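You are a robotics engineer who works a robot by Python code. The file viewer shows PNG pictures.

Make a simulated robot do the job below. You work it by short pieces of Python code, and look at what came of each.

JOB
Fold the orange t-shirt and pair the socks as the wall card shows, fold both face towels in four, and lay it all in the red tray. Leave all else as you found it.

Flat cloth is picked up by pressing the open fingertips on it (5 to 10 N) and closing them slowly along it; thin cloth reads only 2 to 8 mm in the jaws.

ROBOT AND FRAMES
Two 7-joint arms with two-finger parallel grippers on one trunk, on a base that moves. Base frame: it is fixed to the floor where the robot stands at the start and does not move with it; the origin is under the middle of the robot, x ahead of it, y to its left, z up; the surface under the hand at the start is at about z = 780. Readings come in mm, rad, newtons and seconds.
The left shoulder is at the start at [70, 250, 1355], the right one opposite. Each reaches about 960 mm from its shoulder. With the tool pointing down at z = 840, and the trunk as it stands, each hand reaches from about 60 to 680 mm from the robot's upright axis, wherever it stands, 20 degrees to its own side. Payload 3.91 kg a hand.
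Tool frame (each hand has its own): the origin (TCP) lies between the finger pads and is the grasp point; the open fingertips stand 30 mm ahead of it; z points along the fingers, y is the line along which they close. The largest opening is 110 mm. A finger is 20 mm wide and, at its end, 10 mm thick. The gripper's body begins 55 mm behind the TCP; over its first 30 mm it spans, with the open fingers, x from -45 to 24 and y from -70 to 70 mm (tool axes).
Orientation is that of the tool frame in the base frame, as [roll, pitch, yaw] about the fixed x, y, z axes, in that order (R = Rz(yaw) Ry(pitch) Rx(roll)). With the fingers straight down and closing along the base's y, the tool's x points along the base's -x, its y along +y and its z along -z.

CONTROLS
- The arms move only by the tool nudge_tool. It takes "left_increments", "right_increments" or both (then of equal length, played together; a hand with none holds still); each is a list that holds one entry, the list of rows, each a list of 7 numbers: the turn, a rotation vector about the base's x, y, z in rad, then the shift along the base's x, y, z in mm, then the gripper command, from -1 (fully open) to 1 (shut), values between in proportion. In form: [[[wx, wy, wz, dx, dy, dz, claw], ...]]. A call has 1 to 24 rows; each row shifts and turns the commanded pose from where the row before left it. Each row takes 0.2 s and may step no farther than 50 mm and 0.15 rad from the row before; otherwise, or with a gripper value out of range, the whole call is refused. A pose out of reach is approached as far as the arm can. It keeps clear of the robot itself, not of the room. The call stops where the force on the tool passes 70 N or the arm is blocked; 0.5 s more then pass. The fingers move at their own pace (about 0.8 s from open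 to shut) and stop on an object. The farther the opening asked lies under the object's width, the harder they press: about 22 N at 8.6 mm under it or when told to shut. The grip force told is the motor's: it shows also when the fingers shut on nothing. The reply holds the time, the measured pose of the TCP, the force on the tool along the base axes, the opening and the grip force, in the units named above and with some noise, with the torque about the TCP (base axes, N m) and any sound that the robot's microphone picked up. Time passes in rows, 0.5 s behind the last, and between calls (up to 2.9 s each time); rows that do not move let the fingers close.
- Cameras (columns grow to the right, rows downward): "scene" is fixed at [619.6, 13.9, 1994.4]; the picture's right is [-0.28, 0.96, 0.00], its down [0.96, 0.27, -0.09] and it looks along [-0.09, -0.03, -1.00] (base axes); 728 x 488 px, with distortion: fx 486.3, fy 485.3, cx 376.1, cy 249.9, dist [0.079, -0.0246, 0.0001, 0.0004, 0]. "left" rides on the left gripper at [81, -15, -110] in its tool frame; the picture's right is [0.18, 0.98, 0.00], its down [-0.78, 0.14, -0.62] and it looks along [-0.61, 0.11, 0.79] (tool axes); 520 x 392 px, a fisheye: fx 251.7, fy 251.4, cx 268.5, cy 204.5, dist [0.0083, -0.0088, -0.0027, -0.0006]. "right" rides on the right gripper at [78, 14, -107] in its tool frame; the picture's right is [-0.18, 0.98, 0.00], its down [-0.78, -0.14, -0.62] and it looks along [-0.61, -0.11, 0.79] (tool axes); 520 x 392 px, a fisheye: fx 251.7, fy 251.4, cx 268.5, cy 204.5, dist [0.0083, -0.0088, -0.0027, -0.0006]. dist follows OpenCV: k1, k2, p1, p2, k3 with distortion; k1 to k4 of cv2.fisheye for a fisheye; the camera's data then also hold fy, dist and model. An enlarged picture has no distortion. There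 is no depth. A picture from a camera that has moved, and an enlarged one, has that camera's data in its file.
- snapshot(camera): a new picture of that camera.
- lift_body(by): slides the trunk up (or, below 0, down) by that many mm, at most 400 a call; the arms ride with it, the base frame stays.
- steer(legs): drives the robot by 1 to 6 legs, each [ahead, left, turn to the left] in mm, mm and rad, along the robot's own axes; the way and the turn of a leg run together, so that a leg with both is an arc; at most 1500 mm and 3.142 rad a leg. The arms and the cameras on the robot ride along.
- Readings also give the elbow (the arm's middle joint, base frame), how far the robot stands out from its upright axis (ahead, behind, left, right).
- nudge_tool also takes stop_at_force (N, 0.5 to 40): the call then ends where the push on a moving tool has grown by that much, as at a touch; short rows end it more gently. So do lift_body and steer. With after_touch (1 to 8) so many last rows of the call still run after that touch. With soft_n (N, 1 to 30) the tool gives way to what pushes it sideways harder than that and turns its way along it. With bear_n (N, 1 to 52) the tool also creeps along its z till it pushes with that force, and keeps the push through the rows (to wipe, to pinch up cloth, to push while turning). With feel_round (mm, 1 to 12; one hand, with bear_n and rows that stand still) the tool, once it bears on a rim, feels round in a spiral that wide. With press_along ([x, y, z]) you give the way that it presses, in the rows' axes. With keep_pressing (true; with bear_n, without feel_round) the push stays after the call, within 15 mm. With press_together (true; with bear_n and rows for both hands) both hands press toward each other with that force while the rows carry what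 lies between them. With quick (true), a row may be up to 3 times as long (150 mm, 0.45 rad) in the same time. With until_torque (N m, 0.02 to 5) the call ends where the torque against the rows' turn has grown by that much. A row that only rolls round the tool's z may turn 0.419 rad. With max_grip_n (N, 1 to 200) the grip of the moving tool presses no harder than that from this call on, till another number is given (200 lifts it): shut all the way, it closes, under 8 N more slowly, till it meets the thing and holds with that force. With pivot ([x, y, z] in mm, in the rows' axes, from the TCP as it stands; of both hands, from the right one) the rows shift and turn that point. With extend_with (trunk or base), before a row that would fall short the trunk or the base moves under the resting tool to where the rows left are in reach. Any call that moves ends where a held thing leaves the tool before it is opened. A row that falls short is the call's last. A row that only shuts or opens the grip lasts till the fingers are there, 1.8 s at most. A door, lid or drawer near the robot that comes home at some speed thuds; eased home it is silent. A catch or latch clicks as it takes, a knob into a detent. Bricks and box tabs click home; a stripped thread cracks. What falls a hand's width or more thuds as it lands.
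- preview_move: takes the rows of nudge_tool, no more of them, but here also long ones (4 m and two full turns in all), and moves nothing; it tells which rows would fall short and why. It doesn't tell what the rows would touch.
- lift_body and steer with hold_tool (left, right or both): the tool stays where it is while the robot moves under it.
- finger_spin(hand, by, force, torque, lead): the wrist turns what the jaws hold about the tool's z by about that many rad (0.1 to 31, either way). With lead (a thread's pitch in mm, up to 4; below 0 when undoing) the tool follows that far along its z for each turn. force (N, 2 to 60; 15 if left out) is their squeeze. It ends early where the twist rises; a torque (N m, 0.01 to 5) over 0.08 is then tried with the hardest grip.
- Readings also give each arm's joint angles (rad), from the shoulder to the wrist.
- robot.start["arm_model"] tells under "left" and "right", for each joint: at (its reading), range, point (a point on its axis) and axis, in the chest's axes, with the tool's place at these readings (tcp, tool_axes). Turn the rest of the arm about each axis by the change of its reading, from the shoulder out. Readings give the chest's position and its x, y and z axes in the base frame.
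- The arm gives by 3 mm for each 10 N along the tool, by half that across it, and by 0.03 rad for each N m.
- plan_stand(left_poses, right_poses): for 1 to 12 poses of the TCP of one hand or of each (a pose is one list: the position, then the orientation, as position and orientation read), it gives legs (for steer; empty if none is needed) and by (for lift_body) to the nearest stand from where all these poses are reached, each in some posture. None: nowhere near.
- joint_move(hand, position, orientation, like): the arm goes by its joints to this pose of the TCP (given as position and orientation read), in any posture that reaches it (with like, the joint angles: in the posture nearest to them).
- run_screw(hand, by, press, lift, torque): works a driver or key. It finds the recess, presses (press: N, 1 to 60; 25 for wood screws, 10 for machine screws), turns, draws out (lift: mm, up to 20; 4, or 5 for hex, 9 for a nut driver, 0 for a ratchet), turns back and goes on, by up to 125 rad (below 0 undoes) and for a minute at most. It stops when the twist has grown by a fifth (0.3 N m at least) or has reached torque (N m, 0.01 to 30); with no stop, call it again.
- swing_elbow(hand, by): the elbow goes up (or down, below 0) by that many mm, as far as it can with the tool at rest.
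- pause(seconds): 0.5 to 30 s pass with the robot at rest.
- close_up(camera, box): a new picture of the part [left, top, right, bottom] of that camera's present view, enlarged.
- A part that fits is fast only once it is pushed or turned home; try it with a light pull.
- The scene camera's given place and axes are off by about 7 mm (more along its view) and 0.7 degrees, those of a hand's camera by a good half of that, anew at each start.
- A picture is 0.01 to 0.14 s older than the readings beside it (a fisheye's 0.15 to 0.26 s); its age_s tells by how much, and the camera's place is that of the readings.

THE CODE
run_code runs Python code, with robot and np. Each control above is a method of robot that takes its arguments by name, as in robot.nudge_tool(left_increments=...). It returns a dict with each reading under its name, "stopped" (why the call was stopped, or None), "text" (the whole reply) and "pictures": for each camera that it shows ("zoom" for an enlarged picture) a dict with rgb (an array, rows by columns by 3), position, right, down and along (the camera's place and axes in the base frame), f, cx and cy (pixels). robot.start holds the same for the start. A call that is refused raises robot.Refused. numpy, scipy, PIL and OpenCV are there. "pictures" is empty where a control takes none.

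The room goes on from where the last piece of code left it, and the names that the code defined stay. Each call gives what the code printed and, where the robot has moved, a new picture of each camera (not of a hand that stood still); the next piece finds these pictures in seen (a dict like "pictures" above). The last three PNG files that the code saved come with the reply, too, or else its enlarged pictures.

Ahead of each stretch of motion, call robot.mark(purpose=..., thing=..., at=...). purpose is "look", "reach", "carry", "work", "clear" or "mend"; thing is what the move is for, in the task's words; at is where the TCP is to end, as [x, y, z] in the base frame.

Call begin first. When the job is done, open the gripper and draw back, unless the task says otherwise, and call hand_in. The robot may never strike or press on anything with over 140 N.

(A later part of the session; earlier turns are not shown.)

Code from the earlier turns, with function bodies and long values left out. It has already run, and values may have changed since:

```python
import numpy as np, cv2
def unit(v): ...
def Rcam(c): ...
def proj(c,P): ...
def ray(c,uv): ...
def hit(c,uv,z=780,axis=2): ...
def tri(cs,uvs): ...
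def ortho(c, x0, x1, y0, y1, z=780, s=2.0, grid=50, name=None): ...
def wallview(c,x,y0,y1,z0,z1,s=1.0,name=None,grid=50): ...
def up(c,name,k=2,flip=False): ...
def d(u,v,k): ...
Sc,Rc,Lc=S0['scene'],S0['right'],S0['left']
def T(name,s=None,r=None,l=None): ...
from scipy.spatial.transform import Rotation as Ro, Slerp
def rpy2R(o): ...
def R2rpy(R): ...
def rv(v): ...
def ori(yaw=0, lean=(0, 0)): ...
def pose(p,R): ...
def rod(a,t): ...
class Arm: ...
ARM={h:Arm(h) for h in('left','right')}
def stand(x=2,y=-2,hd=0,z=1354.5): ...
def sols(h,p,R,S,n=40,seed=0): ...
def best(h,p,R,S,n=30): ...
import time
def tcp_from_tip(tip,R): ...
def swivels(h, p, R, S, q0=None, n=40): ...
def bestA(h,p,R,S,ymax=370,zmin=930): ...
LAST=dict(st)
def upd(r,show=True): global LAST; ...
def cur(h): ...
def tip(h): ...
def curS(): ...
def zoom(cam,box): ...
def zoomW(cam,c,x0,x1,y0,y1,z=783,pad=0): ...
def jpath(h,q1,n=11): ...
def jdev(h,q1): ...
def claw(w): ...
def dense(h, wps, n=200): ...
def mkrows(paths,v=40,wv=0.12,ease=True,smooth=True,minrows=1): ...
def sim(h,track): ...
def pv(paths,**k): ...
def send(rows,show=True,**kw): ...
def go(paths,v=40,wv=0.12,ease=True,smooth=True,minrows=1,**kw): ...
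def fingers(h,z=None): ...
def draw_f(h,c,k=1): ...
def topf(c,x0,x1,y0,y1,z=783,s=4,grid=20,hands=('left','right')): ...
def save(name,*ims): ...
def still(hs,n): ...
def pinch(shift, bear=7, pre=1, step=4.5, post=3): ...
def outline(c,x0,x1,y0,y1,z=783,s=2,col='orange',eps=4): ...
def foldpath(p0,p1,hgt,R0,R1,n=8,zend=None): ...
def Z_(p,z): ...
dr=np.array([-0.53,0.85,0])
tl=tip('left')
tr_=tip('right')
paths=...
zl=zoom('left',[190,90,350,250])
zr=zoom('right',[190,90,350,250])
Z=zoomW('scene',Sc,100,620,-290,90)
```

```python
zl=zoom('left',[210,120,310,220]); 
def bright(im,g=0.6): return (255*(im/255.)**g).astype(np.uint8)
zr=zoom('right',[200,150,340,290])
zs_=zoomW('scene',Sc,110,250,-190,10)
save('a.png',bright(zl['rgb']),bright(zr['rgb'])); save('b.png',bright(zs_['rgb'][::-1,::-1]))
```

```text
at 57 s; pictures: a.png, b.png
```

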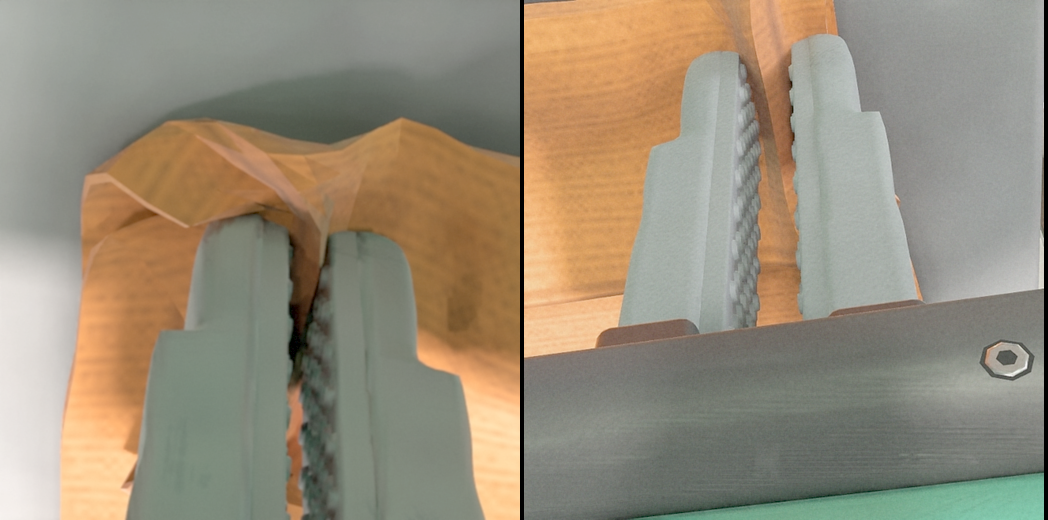

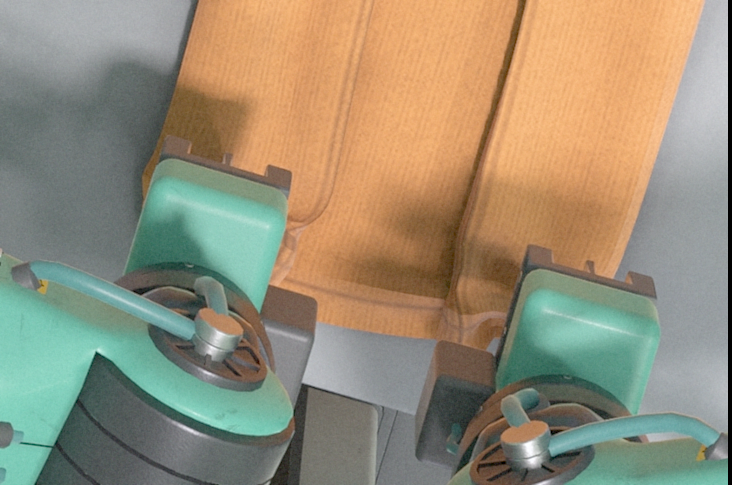

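```python
robot.mark(purpose='work',thing='orange t-shirt (fold hem up to the collar)',at=[200,-25,875])
r=go({'left':[([198,-25,845],ori(-90,(4,0)),None)],'right':[([202.5,-158,846],ori(90,(4,0)),None)]},v=18)
zl=zoom('left',[170,70,370,270]); zr=zoom('right',[170,70,370,270]); save('b.png',bright(zl['rgb'],.8),zr['rgb'])
Z=zoomW('scene',Sc,100,620,-290,90); ortho(Z,100,620,-290,90,z=787,s=1.8,grid=20,name='top.png')
```

```text
t 58.7 stopped None
  left p [200.4 -23.9 871.8] tip [198.5 -24.  841.9] o [-3.08  0.    1.58] F [0.1, -0.2, -0.3] w 3.6 g 22.1 
     elb [248.1, 345.1, 1051.1] q [ 0.58  0.48 -1.66  2.19  0.6  -1.64  0.14]
  right p [ 205.8 -158.   873.4] tip [ 203.7 -158.1  843.5] o [ 3.07 -0.   -1.57] F [0.0, 0.4, 0.0] w 7.8 g 6.0 
     elb [366.0, -480.0, 1166.1] q [ 1.06  0.44 -2.13  2.23  0.76 -1.31  0.46]
  base [-19.4, -72.1, 0.001] chest [-15.8, -73.1, 1355.3]
   ["left joints allow a turn about the tool's z of: [4.014, -4.189]", "right joints allow a turn about the tool's z of: [2.618, -3.84]", 'stops so far: 1']
at 59 s; pictures: scene, right, left, b.png, top.png
```

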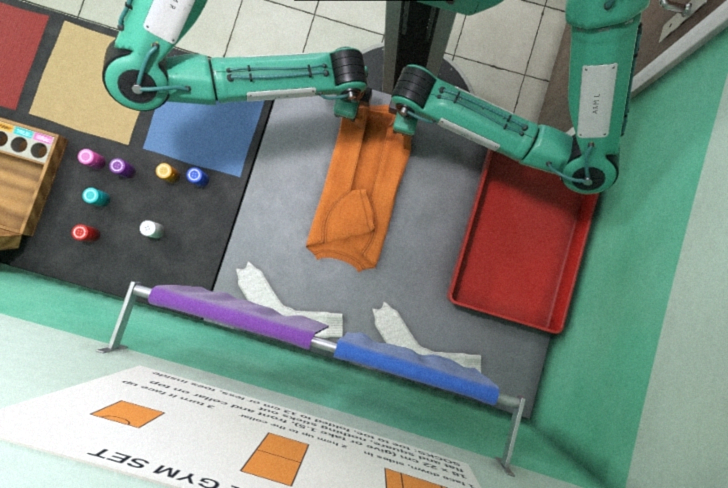

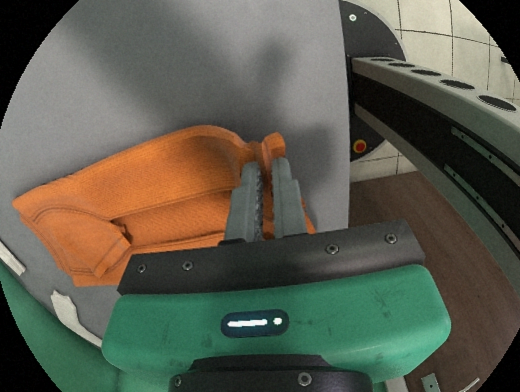

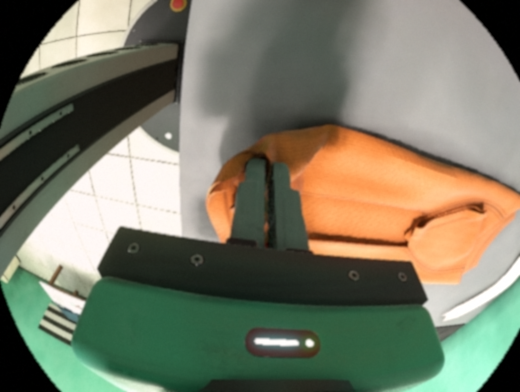

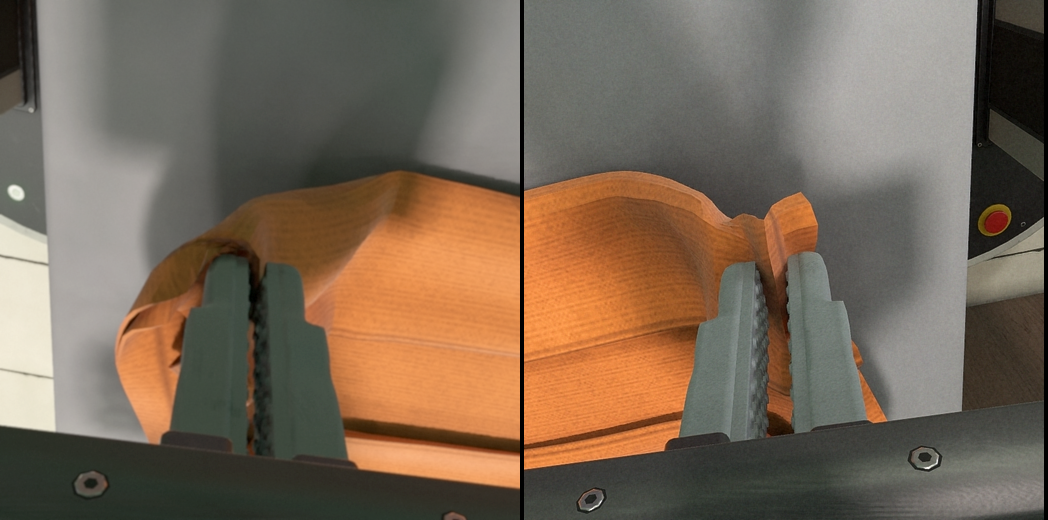

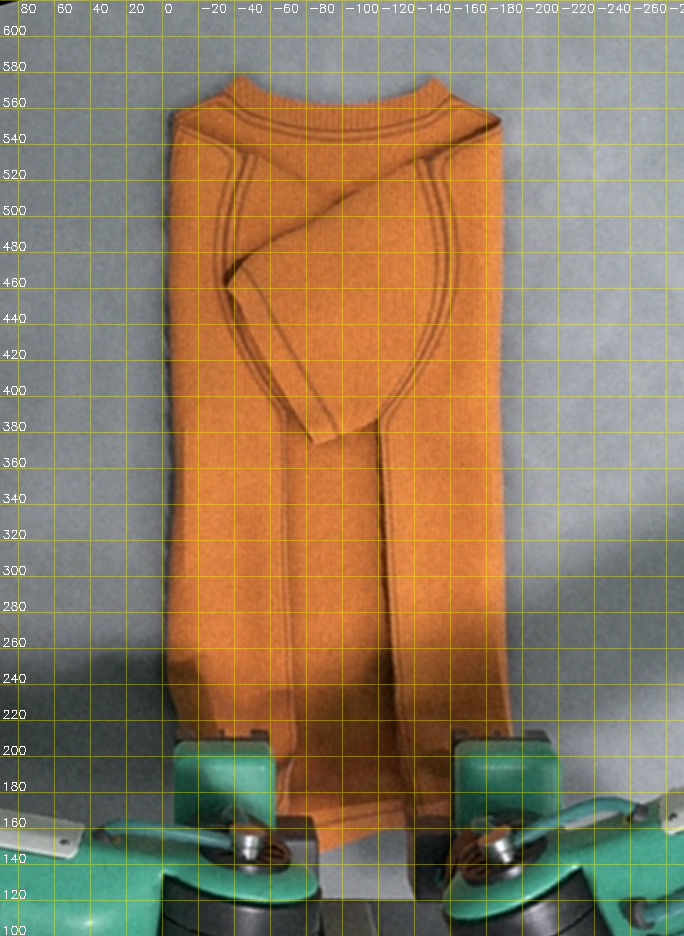

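```python
robot.mark(purpose='mend',thing='orange t-shirt (left hem corner, only the flap was caught)',at=[155,-25,835])
r=go({'left':[([169,-24,789],ori(-90),0)],'right':[([173.5,-158,790],ori(90),0)]},v=18,show=False)
r=go({'left':[([160,-23,789],None,22),([157,-23,806],None,44)]},v=6,minrows=6)
zl=zoom('left',[170,70,370,270]); save('b.png',bright(zl['rgb'],.8),topf(zl,100,240,-90,50,785))
Z=zoomW('scene',Sc,100,620,-290,90); ortho(Z,100,620,-290,90,z=787,s=1.8,grid=20,name='top.png')
```

```text
t 62.4 stopped None
  left p [156.3 -23.9 836.3] tip [156.3 -23.8 806.3] o [ 3.14 -0.    1.57] F [-0.3, -0.2, 0.0] w 43.7 g 0.1 
     elb [223.0, 340.0, 1032.1] q [ 0.5   0.47 -1.77  2.16  0.4  -1.61  0.21]
  right p [ 173.7 -158.5  819.7] tip [ 173.5 -158.5  789.7] o [ 3.14  0.   -1.57] F [-0.1, 0.2, 0.5] w 8.0 g 6.1 
     elb [343.9, -467.0, 1122.8] q [ 0.94  0.41 -2.22  2.16  0.55 -1.31  0.54]
  base [-19.4, -72.1, 0.001] chest [-16.2, -73.3, 1353.9]
   ["left joints allow a turn about the tool's z of: [2.793, -2.618]", 'stops so far: 1']
at 62 s; pictures: scene, right, left, b.png, top.png
```

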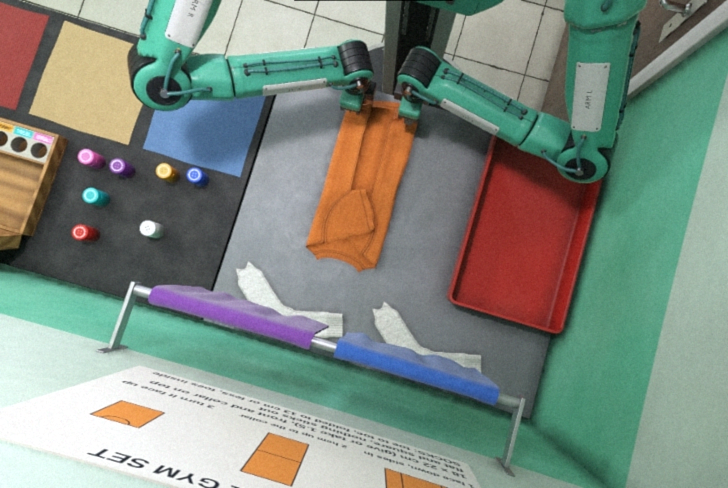

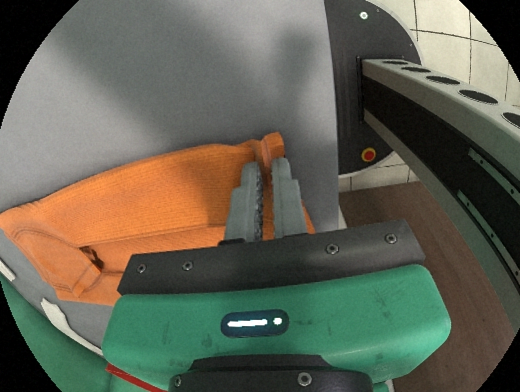

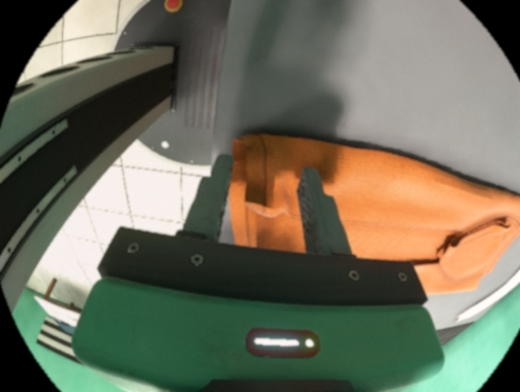

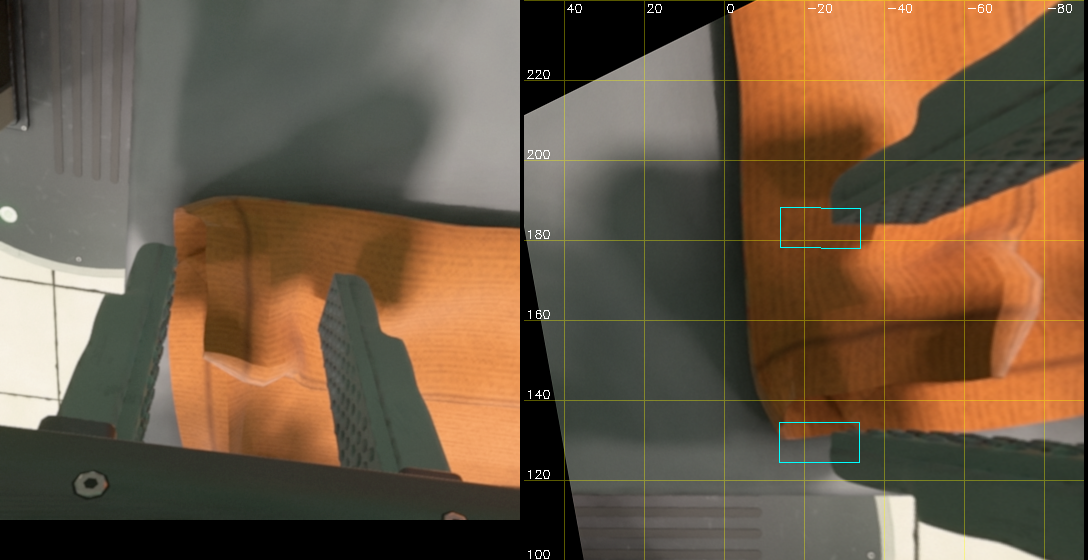

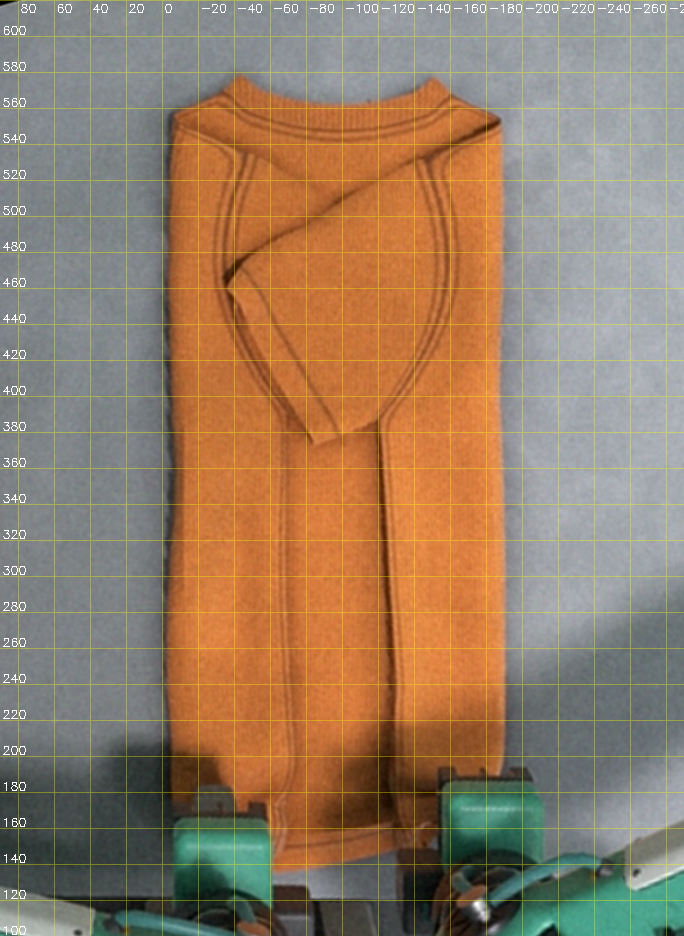

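```python
robot.mark(purpose='mend',thing='orange t-shirt (left hem corner)',at=[178,-27,814])
r=go({'left':[([161,-27,790],ori(-90),41)]},v=9,show=False)
r=pinch({'left':[17,0]},pre=8,bear=10,step=4)
zl=zoom('left',[200,100,340,240]); save('b.png',bright(zl['rgb'],.7))
```

```text
t 68.0 stopped None
  left p [177.  -27.3 813.9] tip [177.  -27.2 783.9] o [-3.14 -0.    1.57] F [-3.1, -1.5, 9.9] w 6.5 g 8.9 
     elb [226.9, 338.1, 1033.0] q [ 0.51  0.46 -1.75  2.08  0.43 -1.55  0.16]
  right p [ 173.5 -158.5  819.7] tip [ 173.3 -158.5  789.7] o [ 3.14  0.   -1.57] F [0.2, 0.4, 0.4] w 8.0 g 6.2 
     elb [345.0, -467.1, 1123.0] q [ 0.94  0.41 -2.22  2.16  0.55 -1.31  0.54]
  base [-19.4, -72.1, 0.001] chest [-17.1, -73.5, 1353.9]
   ['left_mean force: [-3.18, -1.23, 10.76]', 'right_mean force: [0.13, 0.25, 0.54]', "left joints allow a turn about the tool's z of: [3.84, -4.189]", 'stops so far: 1']
at 68 s; pictures: scene, left, b.png
```

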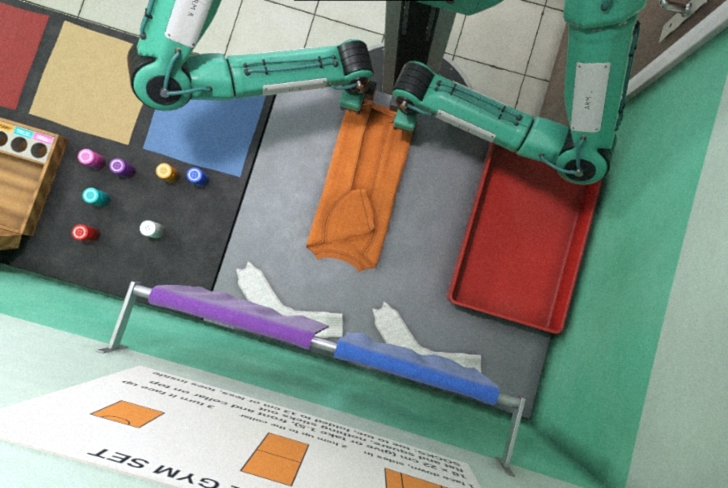

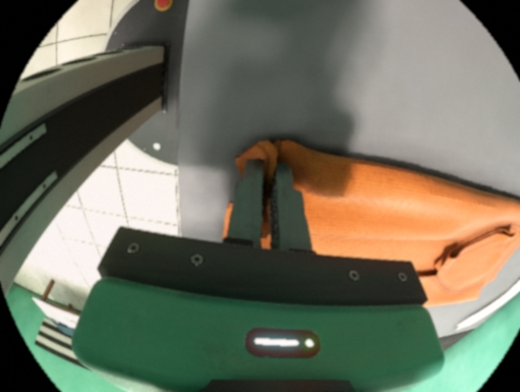

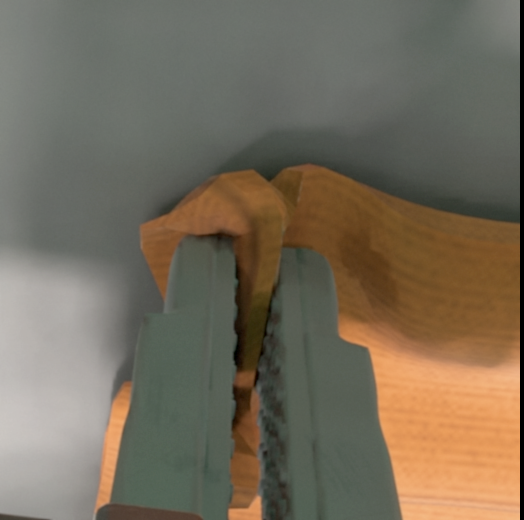

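```python
paths={'left':foldpath(tip('left'),[525,-24,808],150,cur('left')[1],ori(-90,(28,0))),'right':foldpath(tip('right'),[540,-159,809],148,cur('right')[1],ori(90,(28,0)))}
for a,b in zip(*paths.values()): print(a[0].round(),b[0].round())
robot.mark(purpose='work',thing='orange t-shirt (fold hem up to the collar)',at=[539,-24,834])
if pv(paths,v=26,wv=0.09):
    r=go(paths,v=26,wv=0.09)
    zl=zoom('left',[130,70,370,270]); zr=zoom('right',[170,70,410,270]); save('b.png',bright(zl['rgb'],.8),zr['rgb'])
    Z=zoomW('scene',Sc,300,640,-270,70); ortho(Z,300,640,-270,70,z=792,s=2.4,grid=20,name='top.png')
```

```text
[205. -27. 834.] [ 203. -159.  839.]
[246. -27. 881.] [ 246. -159.  884.]
[296. -26. 919.] [ 299. -159.  921.]
[351. -26. 946.] [ 357. -159.  947.]
[406. -25. 927.] [ 415. -159.  928.]
[456. -25. 895.] [ 467. -159.  896.]
[497. -24. 854.] [ 510. -159.  855.]
[525. -24. 808.] [ 540. -159.  809.]
rows 21
  sim left elb end [ 369.  214. 1117.] ymax 342.0 zmin 1034.0 margin 0.26 err 0.0 q [ 0.92  0.14 -1.34  0.92  1.31 -1.64 -0.82]
  sim right elb end [ 409. -377. 1190.] ymax -377.0 zmin 1125.0 margin 0.28 err 0.0 q [ 1.16  0.18 -1.85  0.91  1.8  -1.41 -0.88]
  preview: every row is in reach
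t 72.7 stopped None
  left p [540.5 -22.8 830.8] tip [526.5 -22.9 804.3] o [-2.66  0.    1.57] F [-0.4, -0.5, 0.1] w 4.9 g 5.5 
     elb [366.0, 219.0, 1112.0] q [ 0.9   0.16 -1.31  0.95  1.29 -1.64 -0.81]
  right p [ 554.6 -158.2  834.7] tip [ 540.7 -158.1  808.1] o [ 2.66  0.   -1.57] F [0.5, 0.9, 0.7] w 7.5 g 5.4 
     elb [410.1, -385.1, 1188.9] q [ 1.15  0.2  -1.83  0.95  1.76 -1.4  -0.85]
  base [-19.4, -72.1, 0.001] chest [-13.6, -73.4, 1354.5]
   ["left joints allow a turn about the tool's z of: [2.094, -3.84]", "right joints allow a turn about the tool's z of: [2.618, -2.094]", 'stops so far: 1']
at 73 s; pictures: scene, right, left, b.png, top.png
```

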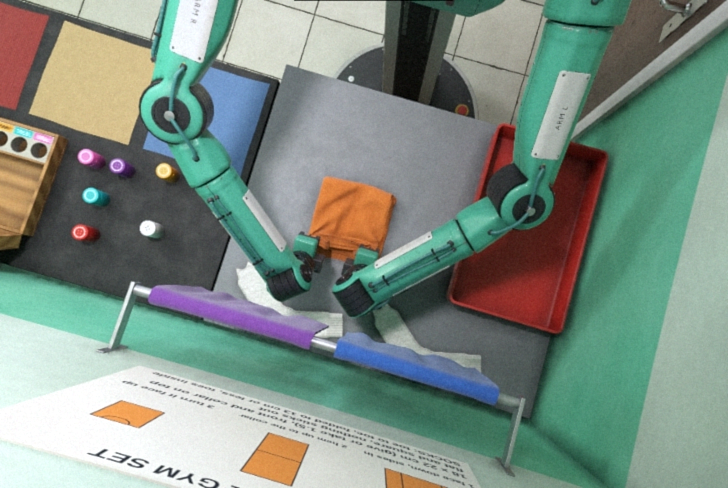

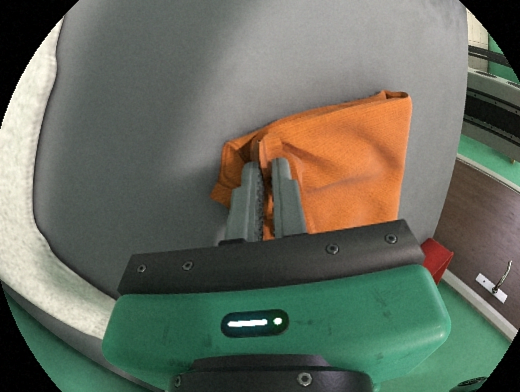

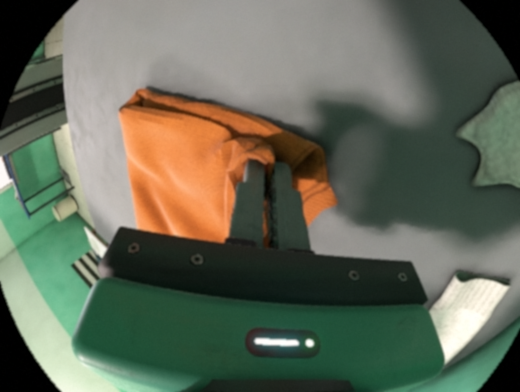

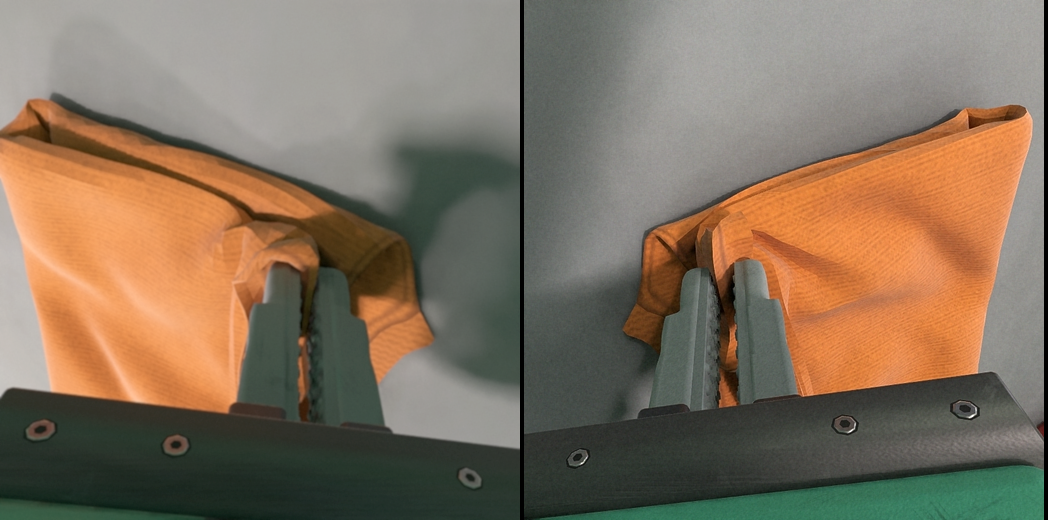

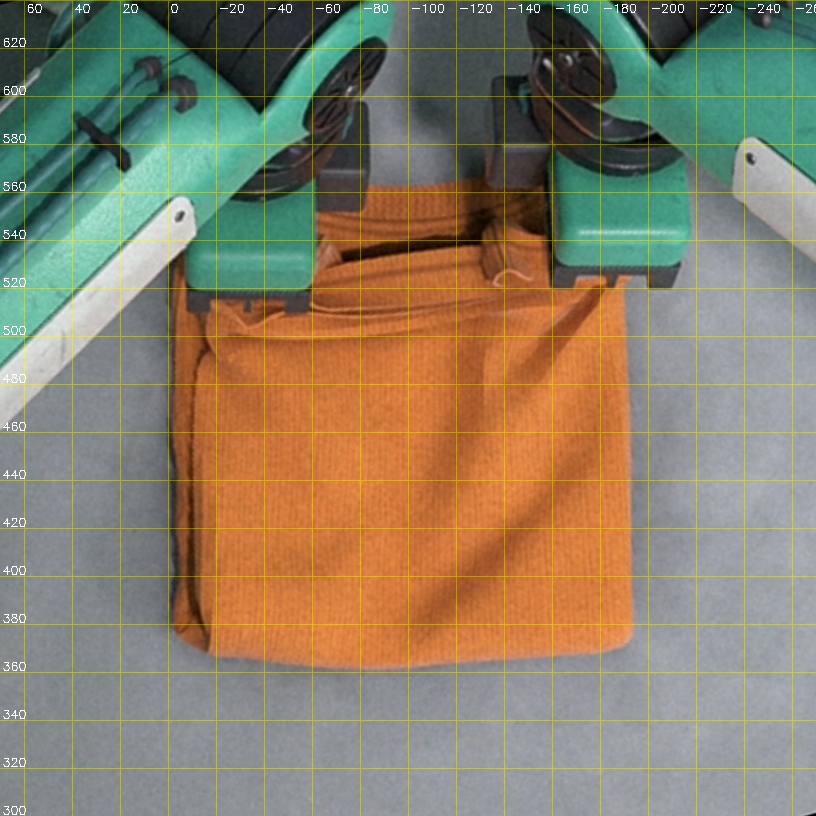

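```python
robot.mark(purpose='work',thing='orange t-shirt (fold hem up to the collar)',at=[543,-16,834])
rowsA,_=mkrows({'left':[([529,-16,809],None,0)],'right':[([539,-154,810],None,0)]},v=6)
r=send(rowsA,show=False)
robot.mark(purpose='clear',thing='orange t-shirt (let go of the hem)',at=[590,-16,865])
tl=tip('left'); tr_=tip('right'); dx=np.array([1.,0,0])
paths={'left':[(Z_(tl+dx*7,811),ori(-90,(20,0)),18),(Z_(tl+dx*28,805),ori(-90,(8,0)),24),(Z_(tl+dx*55,802),ori(-90),26),(Z_(tl+dx*62,835),ori(-90),34)],
       'right':[(Z_(tr_+dx*7,812),ori(90,(20,0)),18),(Z_(tr_+dx*28,806),ori(90,(8,0)),24),(Z_(tr_+dx*55,803),ori(90),26),(Z_(tr_+dx*62,836),ori(90),34)]}
if pv(paths,v=20,wv=0.10): r=go(paths,v=20,wv=0.10)
zl=zoom('left',[60,70,320,290]); zr=zoom('right',[210,70,470,290]); save('b.png',bright(zl['rgb'],.8),zr['rgb'])
Z=zoomW('scene',Sc,300,640,-270,70); ortho(Z,300,640,-270,70,z=792,s=2.4,grid=20,name='top.png')
```

```text
rows 8
  sim left elb end [ 369.  271. 1128.] ymax 271.0 zmin 1114.0 margin 0.36 err 0.3 q [ 0.94  0.28 -1.36  1.26  0.99 -1.4  -0.61]
  sim right elb end [ 420. -425. 1234.] ymax -382.0 zmin 1188.0 margin 0.6 err 0.3 q [ 1.27  0.31 -1.91  1.26  1.41 -1.08 -0.53]
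  preview: every row is in reach
t 75.8 stopped None
  left p [590.6 -16.4 865.6] tip [590.4 -16.3 835.6] o [-3.13 -0.    1.57] F [-0.4, -0.2, -0.4] w 34.9 g 0.0 
     elb [369.0, 273.0, 1130.9] q [ 0.95  0.29 -1.37  1.28  1.   -1.41 -0.6 ]
  right p [ 600.7 -154.   866.1] tip [ 600.7 -154.1  836.1] o [ 3.14 -0.   -1.57] F [0.1, 0.0, 0.1] w 32.5 g 0.0 
     elb [419.8, -426.1, 1239.0] q [ 1.28  0.3  -1.93  1.27  1.41 -1.07 -0.51]
  base [-19.4, -72.1, 0.001] chest [-13.4, -73.3, 1354.2]
   ["left joints allow a turn about the tool's z of: [2.443, -4.189]", "right joints allow a turn about the tool's z of: [3.491, -2.443]", 'stops so far: 1']
at 76 s; pictures: scene, right, left, b.png, top.png
```

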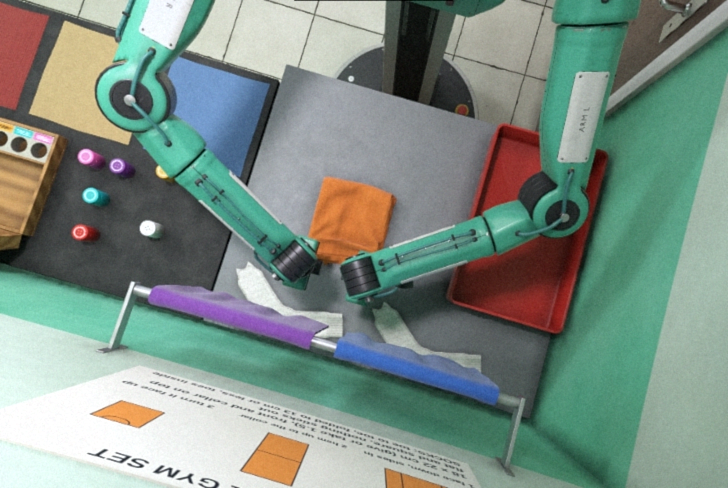

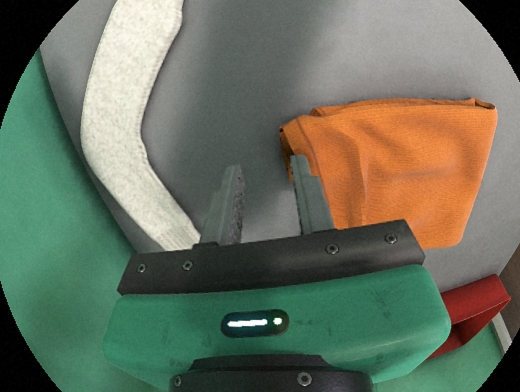

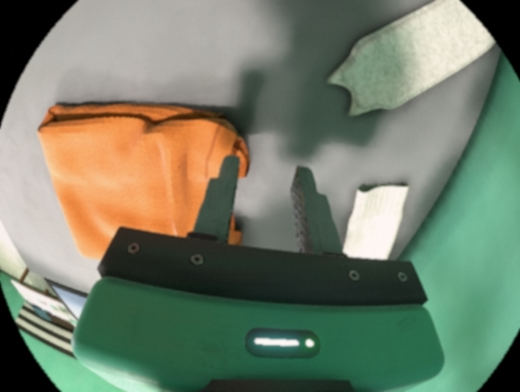

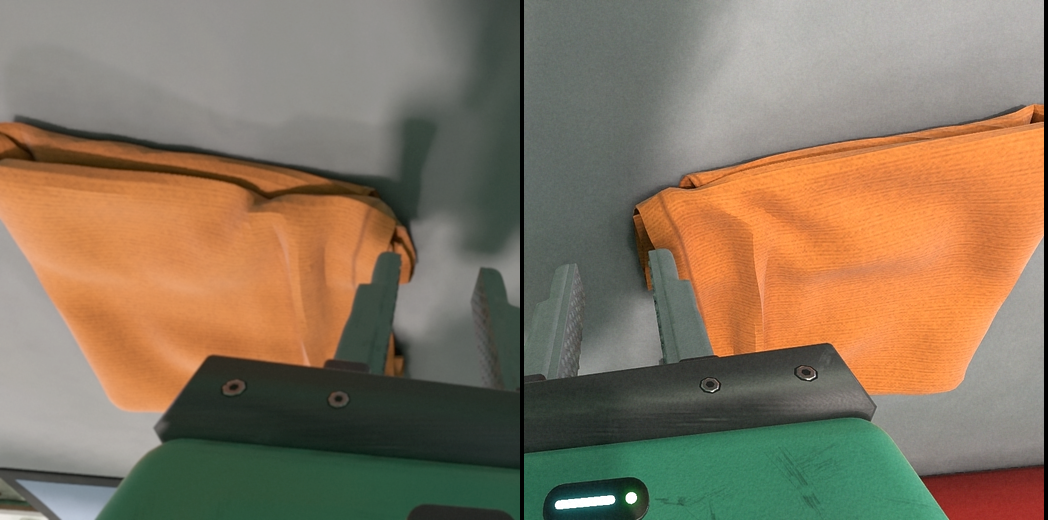

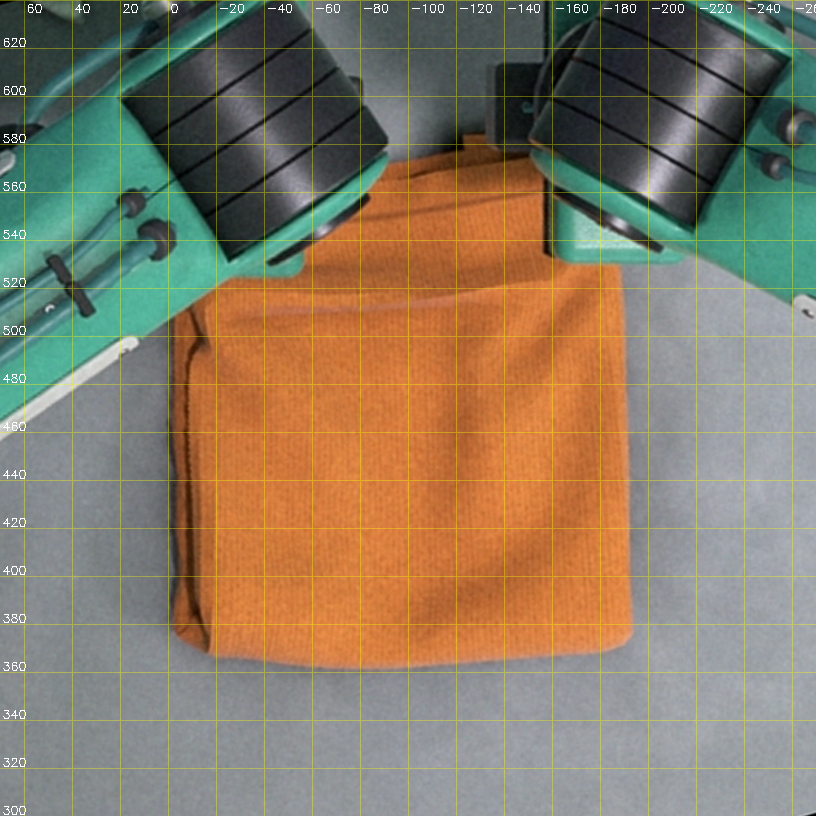

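```python
Zt=zoomW('scene',Sc,100,620,150,490,z=800)
save('a.png',ortho(Zt,100,620,160,500,z=784,s=1.6,grid=20),ortho(Zt,100,620,160,500,z=838,s=1.6,grid=20))
save('b.png',ortho(zoom('left',[20,70,290,300]),340,610,-210,20,z=795,s=2.3,grid=20),ortho(zoom('right',[250,70,510,300]),340,610,-210,20,z=795,s=2.3,grid=20))
```

```text
at 76 s; pictures: a.png, b.png
```

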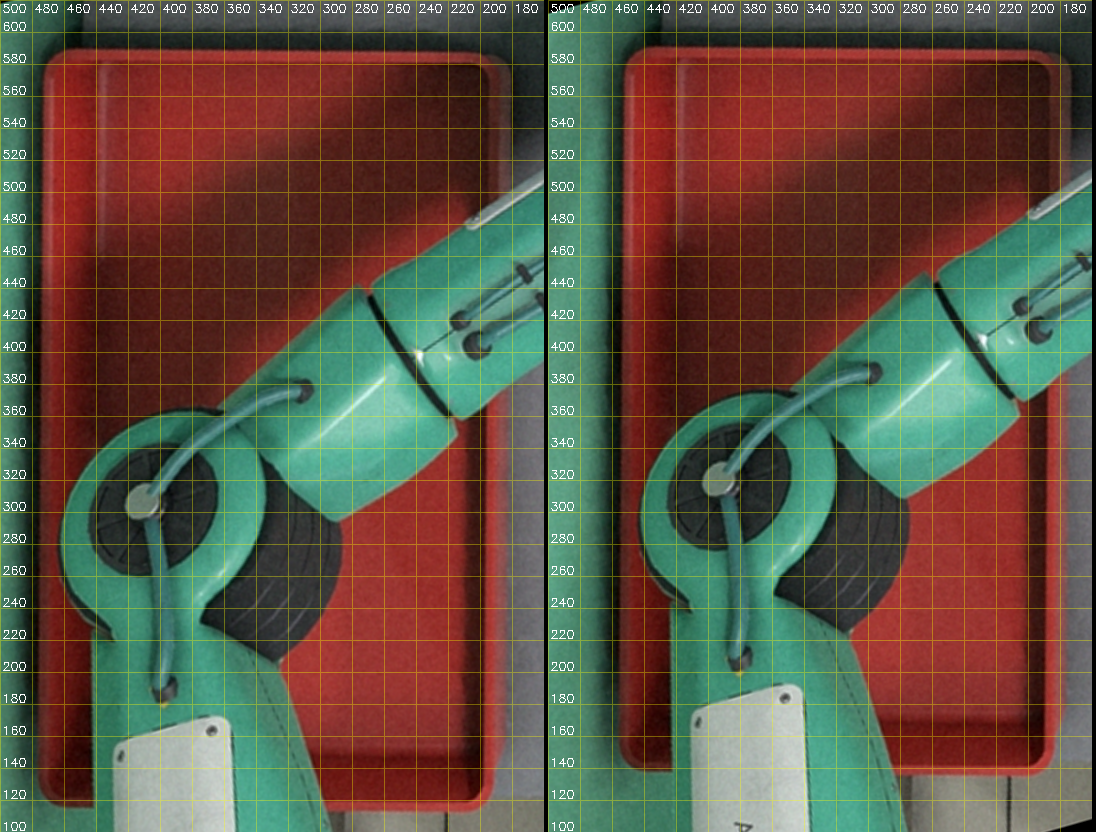

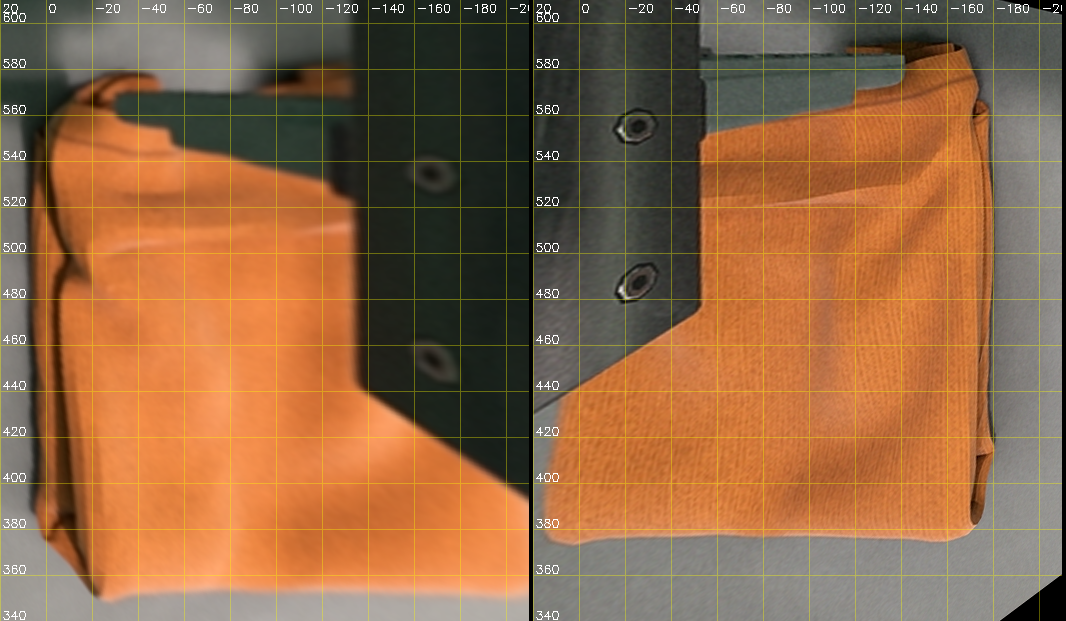

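```python
def ori2(yaw,back=0,roll=0):
    # roll: body toward -y (about x); then back: body toward -x (about y)
    return rv([0,-np.radians(back),0])@rv([np.radians(roll),0,0])@ori(yaw)
def simway(h,wps,S=None,q=None,start=None,verbose=True,nsub=8):
    c,C=S or curS(); q=np.array(LAST[h+'_joint angles']) if q is None else np.array(q)
    p0,R0=(tip(h),cur(h)[1]) if start is None else start; out=[]
    for w in wps:
        p1,R1=np.array(w[0],float),w[1]; sl=Slerp([0,1],Ro.from_matrix([R0,R1])); ym=-1e9; mm=9; em=0
        for t in np.linspace(0,1,nsub+1)[1:]:
            R=sl(t).as_matrix(); p=tcp_from_tip(p0+(p1-p0)*t,R); q,e,pts=ARM[h].ik(C.T@(p-c),C.T@R,q); P=pts@C.T+c
            ym=max(ym,P[3,1]); mg=np.minimum(q-ARM[h].lim[:,0],ARM[h].lim[:,1]-q); 
            if mg.min()<mm: mm=mg.min(); j=mg.argmin()+1
            em=max(em,e)
        if verbose: print(f'  {h} tip {p1.round()} elb {P[3].round()} ymax {ym:.0f} wr {P[5].round()} m {mm:.2f}(j{j}) err {em:.0f} q {q.round(2)}')
        out.append((q.copy(),P,ym,mm,em)); p0,R0=p1,R1
    return out
def flipway(yl,dyl=0,roll0=10,roll1=16,yaw=-90):
    return [([378,yl,845],ori2(yaw,8,roll0)),([398,yl,786],ori2(yaw,8,roll0)),([450,yl,1000],ori2(yaw,30,roll0)),([430,yl+200,1085],ori2(yaw,40,roll1)),([330,yl+400,1080],ori2(yaw,40,roll1)),([335,yl+400,1005],ori2(yaw,35,roll1)),([450,yl+400,900],ori2(yaw,15,roll1)),([535,yl+400,805],ori2(yaw,0,roll1)),([560,yl+400,805],ori2(yaw,0,roll1))]
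for dz in (0,):
    c,C=curS()
    o=simway('left',flipway(-25)); o=simway('right',flipway(-155,roll0=17,roll1=26,yaw=90))
```

```text
left tip [378. -25. 845.] elb [ 324.  305. 1090.] ymax 309 wr [ 348.  -63. 1060.] m 0.31(j6) err 0 q [ 0.8   0.38 -1.58  1.9   0.65 -1.7  -0.02]
  left tip [398. -25. 786.] elb [ 316.  296. 1078.] ymax 305 wr [ 368.  -63. 1001.] m 0.33(j6) err 0 q [ 0.77  0.35 -1.61  1.73  0.61 -1.56 -0.08]
  left tip [ 450.  -25. 1000.] elb [ 373.  304. 1151.] ymax 307 wr [ 342.  -63. 1188.] m 0.09(j6) err 0 q [ 1.01  0.37 -1.53  2.12  0.51 -1.92  0.05]
  left tip [ 430.  175. 1085.] elb [ 277.  482. 1224.] ymax 482 wr [ 299.  113. 1246.] m 0.00(j4) err 5 q [ 1.04  0.91 -1.44  2.51  0.43 -1.91 -0.06]
  left tip [ 330.  375. 1080.] elb [ -87.  545. 1276.] ymax 577 wr [ 224.  351. 1224.] m 0.00(j4) err 57 q [-1.15  1.13  0.73  2.51  0.44 -1.1  -0.68]
  left tip [ 335.  375. 1005.] elb [ -32.  565. 1297.] ymax 565 wr [ 215.  315. 1177.] m 0.00(j4) err 43 q [-1.15  1.3   0.45  2.51  0.21 -1.17 -0.4 ]
  left tip [450. 375. 900.] elb [ 367.  395. 1472.] ymax 577 wr [ 395.  317. 1111.] m 0.00(j1) err 7 q [-1.15  2.57  0.    2.02  0.62 -0.56  0.43]
  left tip [535. 375. 805.] elb [ 367.  394. 1472.] ymax 395 wr [ 487.  344. 1125.] m 0.00(j1) err 117 q [-1.15  2.57  0.07  1.77  1.56 -0.43 -0.56]
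  left tip [560. 375. 805.] elb [ 367.  394. 1473.] ymax 394 wr [ 502.  345. 1131.] m 0.00(j1) err 125 q [-1.15  2.57  0.09  1.73  1.62 -0.44 -0.64]
  right tip [ 378. -155.  845.] elb [ 346. -554. 1212.] ymax -446 wr [ 349. -219. 1053.] m 0.47(j4) err 0 q [ 1.15  0.66 -2.01  2.05  0.71 -0.88  0.12]
  right tip [ 398. -155.  786.] elb [ 346. -536. 1186.] ymax -536 wr [ 369. -219.  994.] m 0.49(j4) err 0 q [ 1.08  0.61 -2.03  1.87  0.69 -0.77  0.07]
  right tip [ 450. -155. 1000.] elb [ 350. -578. 1275.] ymax -544 wr [ 345. -219. 1182.] m 0.22(j4) err 0 q [ 1.33  0.74 -1.89  2.29  0.52 -1.11  0.19]
  right tip [ 430.   45. 1085.] elb [ 434. -397. 1261.] ymax -397 wr [ 303.  -51. 1236.] m 0.22(j4) err 0 q [ 1.34  0.24 -1.74  2.19  0.45 -1.37  0.35]
  right tip [ 330.  245. 1080.] elb [ 399. -166. 1231.] ymax -166 wr [ 203.  149. 1231.] m 0.05(j2) err 0 q [ 1.24 -0.35 -1.75  1.8   0.45 -1.55  0.44]
  right tip [ 335.  245. 1005.] elb [ 390. -180. 1195.] ymax -168 wr [ 221.  148. 1167.] m 0.05(j2) err 0 q [ 1.15 -0.32 -1.83  1.71  0.41 -1.41  0.46]
  right tip [450. 245. 900.] elb [ 389. -214. 1168.] ymax -189 wr [ 399.  149. 1091.] m 0.11(j2) err 0 q [ 1.08 -0.23 -1.75  1.28  0.81 -0.95  0.09]
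  right tip [535. 245. 805.] elb [ 343. -148. 1142.] ymax -148 wr [ 530.  141. 1005.] m 0.00(j2) err 8 q [ 0.94 -0.4  -1.57  0.55  1.33 -0.83 -0.68]
  right tip [560. 245. 805.] elb [ 358. -149. 1164.] ymax -148 wr [561. 110. 993.] m 0.00(j2) err 56 q [ 1.03 -0.4  -1.87  0.45  1.7  -0.76 -0.71]
at 76 s; pictures: none, as the robot has not moved
```

```python
def flipway(yl,roll0=10,roll1=16,yaw=-90,b=20,xt=335):
    return [([398,yl,786],ori2(yaw,8,roll0)),([460,yl,1000],ori2(yaw,b,roll0)),([470,yl+150,1080],ori2(yaw,b,roll1)),([420,yl+400,1075],ori2(yaw,b,roll1)),([xt,yl+400,1010],ori2(yaw,b,roll1)),([450,yl+400,900],ori2(yaw,b/2,roll1)),([535,yl+400,805],ori2(yaw,0,roll1)),([560,yl+400,805],ori2(yaw,0,roll1))]
def evalstand(h,wps,S,ymax=1e9):
    p,R=wps[0]; s=swivels(h,tcp_from_tip(p,R),R,S); s=[t for t in s if t[2]>0.12 and t[1][3,2]>930]; s.sort(key=lambda t:t[1][3,2]); res=[]
    for t in s[::max(1,len(s)//4)]:
        o=simway(h,wps[1:],S,t[0],(np.array(p,float),R),False,4)
        res.append((round(min(min(a[3] for a in o),t[2]),2),round(max(a[2] for a in o)),round(max(a[4] for a in o)),t[1][3].round().astype(int).tolist()))
    return res
t0=time.time()
for S_ in [(-19,-72,0.35,1354),(-19,-72,0.35,1440),(-80,-72,0.35,1400),(-80,-72,0.5,1400),(-80,-20,0.2,1400),(-19,-72,0.6,1420)]:
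    S=stand(*S_); print(S_)
    for b in(20,):
        print('   L',evalstand('left',flipway(-25,b=b),S)); print('   R',evalstand('right',flipway(-155,17,26,90,b=b),S))
print(time.time()-t0)
```

```text
(-19, -72, 0.35, 1354)
   L [(np.float64(0.0), 199, 10, [53, 130, 970]), (np.float64(0.0), 561, 0, [98, 190, 979]), (np.float64(0.0), 561, 0, [187, 259, 1034]), (np.float64(0.24), 580, 0, [292, 269, 1147]), (np.float64(0.0), 549, 0, [346, 205, 1255])]
   R [(np.float64(0.0), -93, 0, [13, -320, 974]), (np.float64(0.06), -118, 0, [72, -441, 992]), (np.float64(0.09), -166, 0, [229, -553, 1077]), (np.float64(0.09), -169, 0, [363, -547, 1166]), (np.float64(0.09), -118, 0, [454, -486, 1237])]
(-19, -72, 0.35, 1440)
   L [(np.float64(0.01), 358, 0, [59, 133, 1056]), (np.float64(0.0), 432, 0, [86, 170, 1061]), (np.float64(0.08), 533, 0, [151, 224, 1091]), (np.float64(0.34), 570, 0, [239, 245, 1160]), (np.float64(0.2), 561, 0, [297, 220, 1229])]
   R [(np.float64(0.0), -87, 0, [14, -307, 1058]), (np.float64(0.18), -106, 0, [86, -445, 1077]), (np.float64(0.23), -126, 0, [239, -531, 1147]), (np.float64(0.23), -131, 0, [374, -512, 1222]), (np.float64(0.11), -106, 0, [464, -435, 1280])]
(-80, -72, 0.35, 1400)
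   L [(np.float64(0.01), 348, 6, [48, 121, 1035]), (np.float64(0.03), 478, 6, [100, 187, 1055]), (np.float64(0.15), 546, 6, [160, 227, 1100]), (np.float64(0.15), 563, 6, [231, 229, 1182]), (np.float64(0.06), 525, 6, [269, 191, 1252])]
   R [(np.float64(0.0), -71, 0, [4, -286, 1005]), (np.float64(0.16), -82, 0, [64, -428, 1028]), (np.float64(0.22), -94, 0, [205, -529, 1116]), (np.float64(0.26), -99, 0, [330, -518, 1210]), (np.float64(0.15), -94, 0, [412, -451, 1280])]
(-80, -72, 0.5, 1400)
   L [(np.float64(0.0), 446, 403, [81, 162, 1068]), (np.float64(0.06), 471, 153, [93, 174, 1076]), (np.float64(0.0), 493, 306, [106, 185, 1085]), (np.float64(0.0), 510, 416, [119, 194, 1096]), (np.float64(0.0), 524, 185, [133, 202, 1109]), (np.float64(0.0), 535, 263, [146, 207, 1122]), (np.float64(0.0), 547, 174, [171, 212, 1152])]
   R [(np.float64(0.0), -58, 0, [3, -276, 1012]), (np.float64(0.22), -114, 0, [82, -447, 1049]), (np.float64(0.22), -139, 0, [255, -533, 1155]), (np.float64(0.22), -144, 0, [375, -498, 1239])]
(-80, -20, 0.2, 1400)
   L [(np.float64(0.0), 290, 0, [72, 158, 1033]), (np.float64(0.0), 576, 0, [116, 205, 1044]), (np.float64(0.05), 589, 0, [180, 246, 1083]), (np.float64(0.31), 610, 0, [256, 252, 1159]), (np.float64(0.15), 583, 0, [299, 219, 1230])]
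   R [(np.float64(0.0), -50, 0, [1, -263, 1002]), (np.float64(0.07), -55, 0, [35, -379, 1021]), (np.float64(0.11), -63, 0, [154, -498, 1110]), (np.float64(0.14), -67, 0, [278, -506, 1211]), (np.float64(0.14), -65, 0, [366, -447, 1287])]
(-19, -72, 0.6, 1420)
   L [(np.float64(0.05), 376, 23, [60, 135, 1058]), (np.float64(0.0), 439, 152, [86, 167, 1068]), (np.float64(0.0), 487, 145, [114, 193, 1086]), (np.float64(0.0), 520, 174, [144, 212, 1109]), (np.float64(0.13), 547, 60, [190, 223, 1154])]
   R [(np.float64(0.0), -72, 0, [5, -245, 1059]), (np.float64(0.06), -148, 0, [120, -472, 1101]), (np.float64(0.06), -175, 0, [313, -532, 1185]), (np.float64(0.06), -156, 0, [439, -484, 1243]), (np.float64(0.0), -58, 0, [520, -394, 1284])]
2.428506374359131
at 76 s; pictures: none, as the robot has not moved
```

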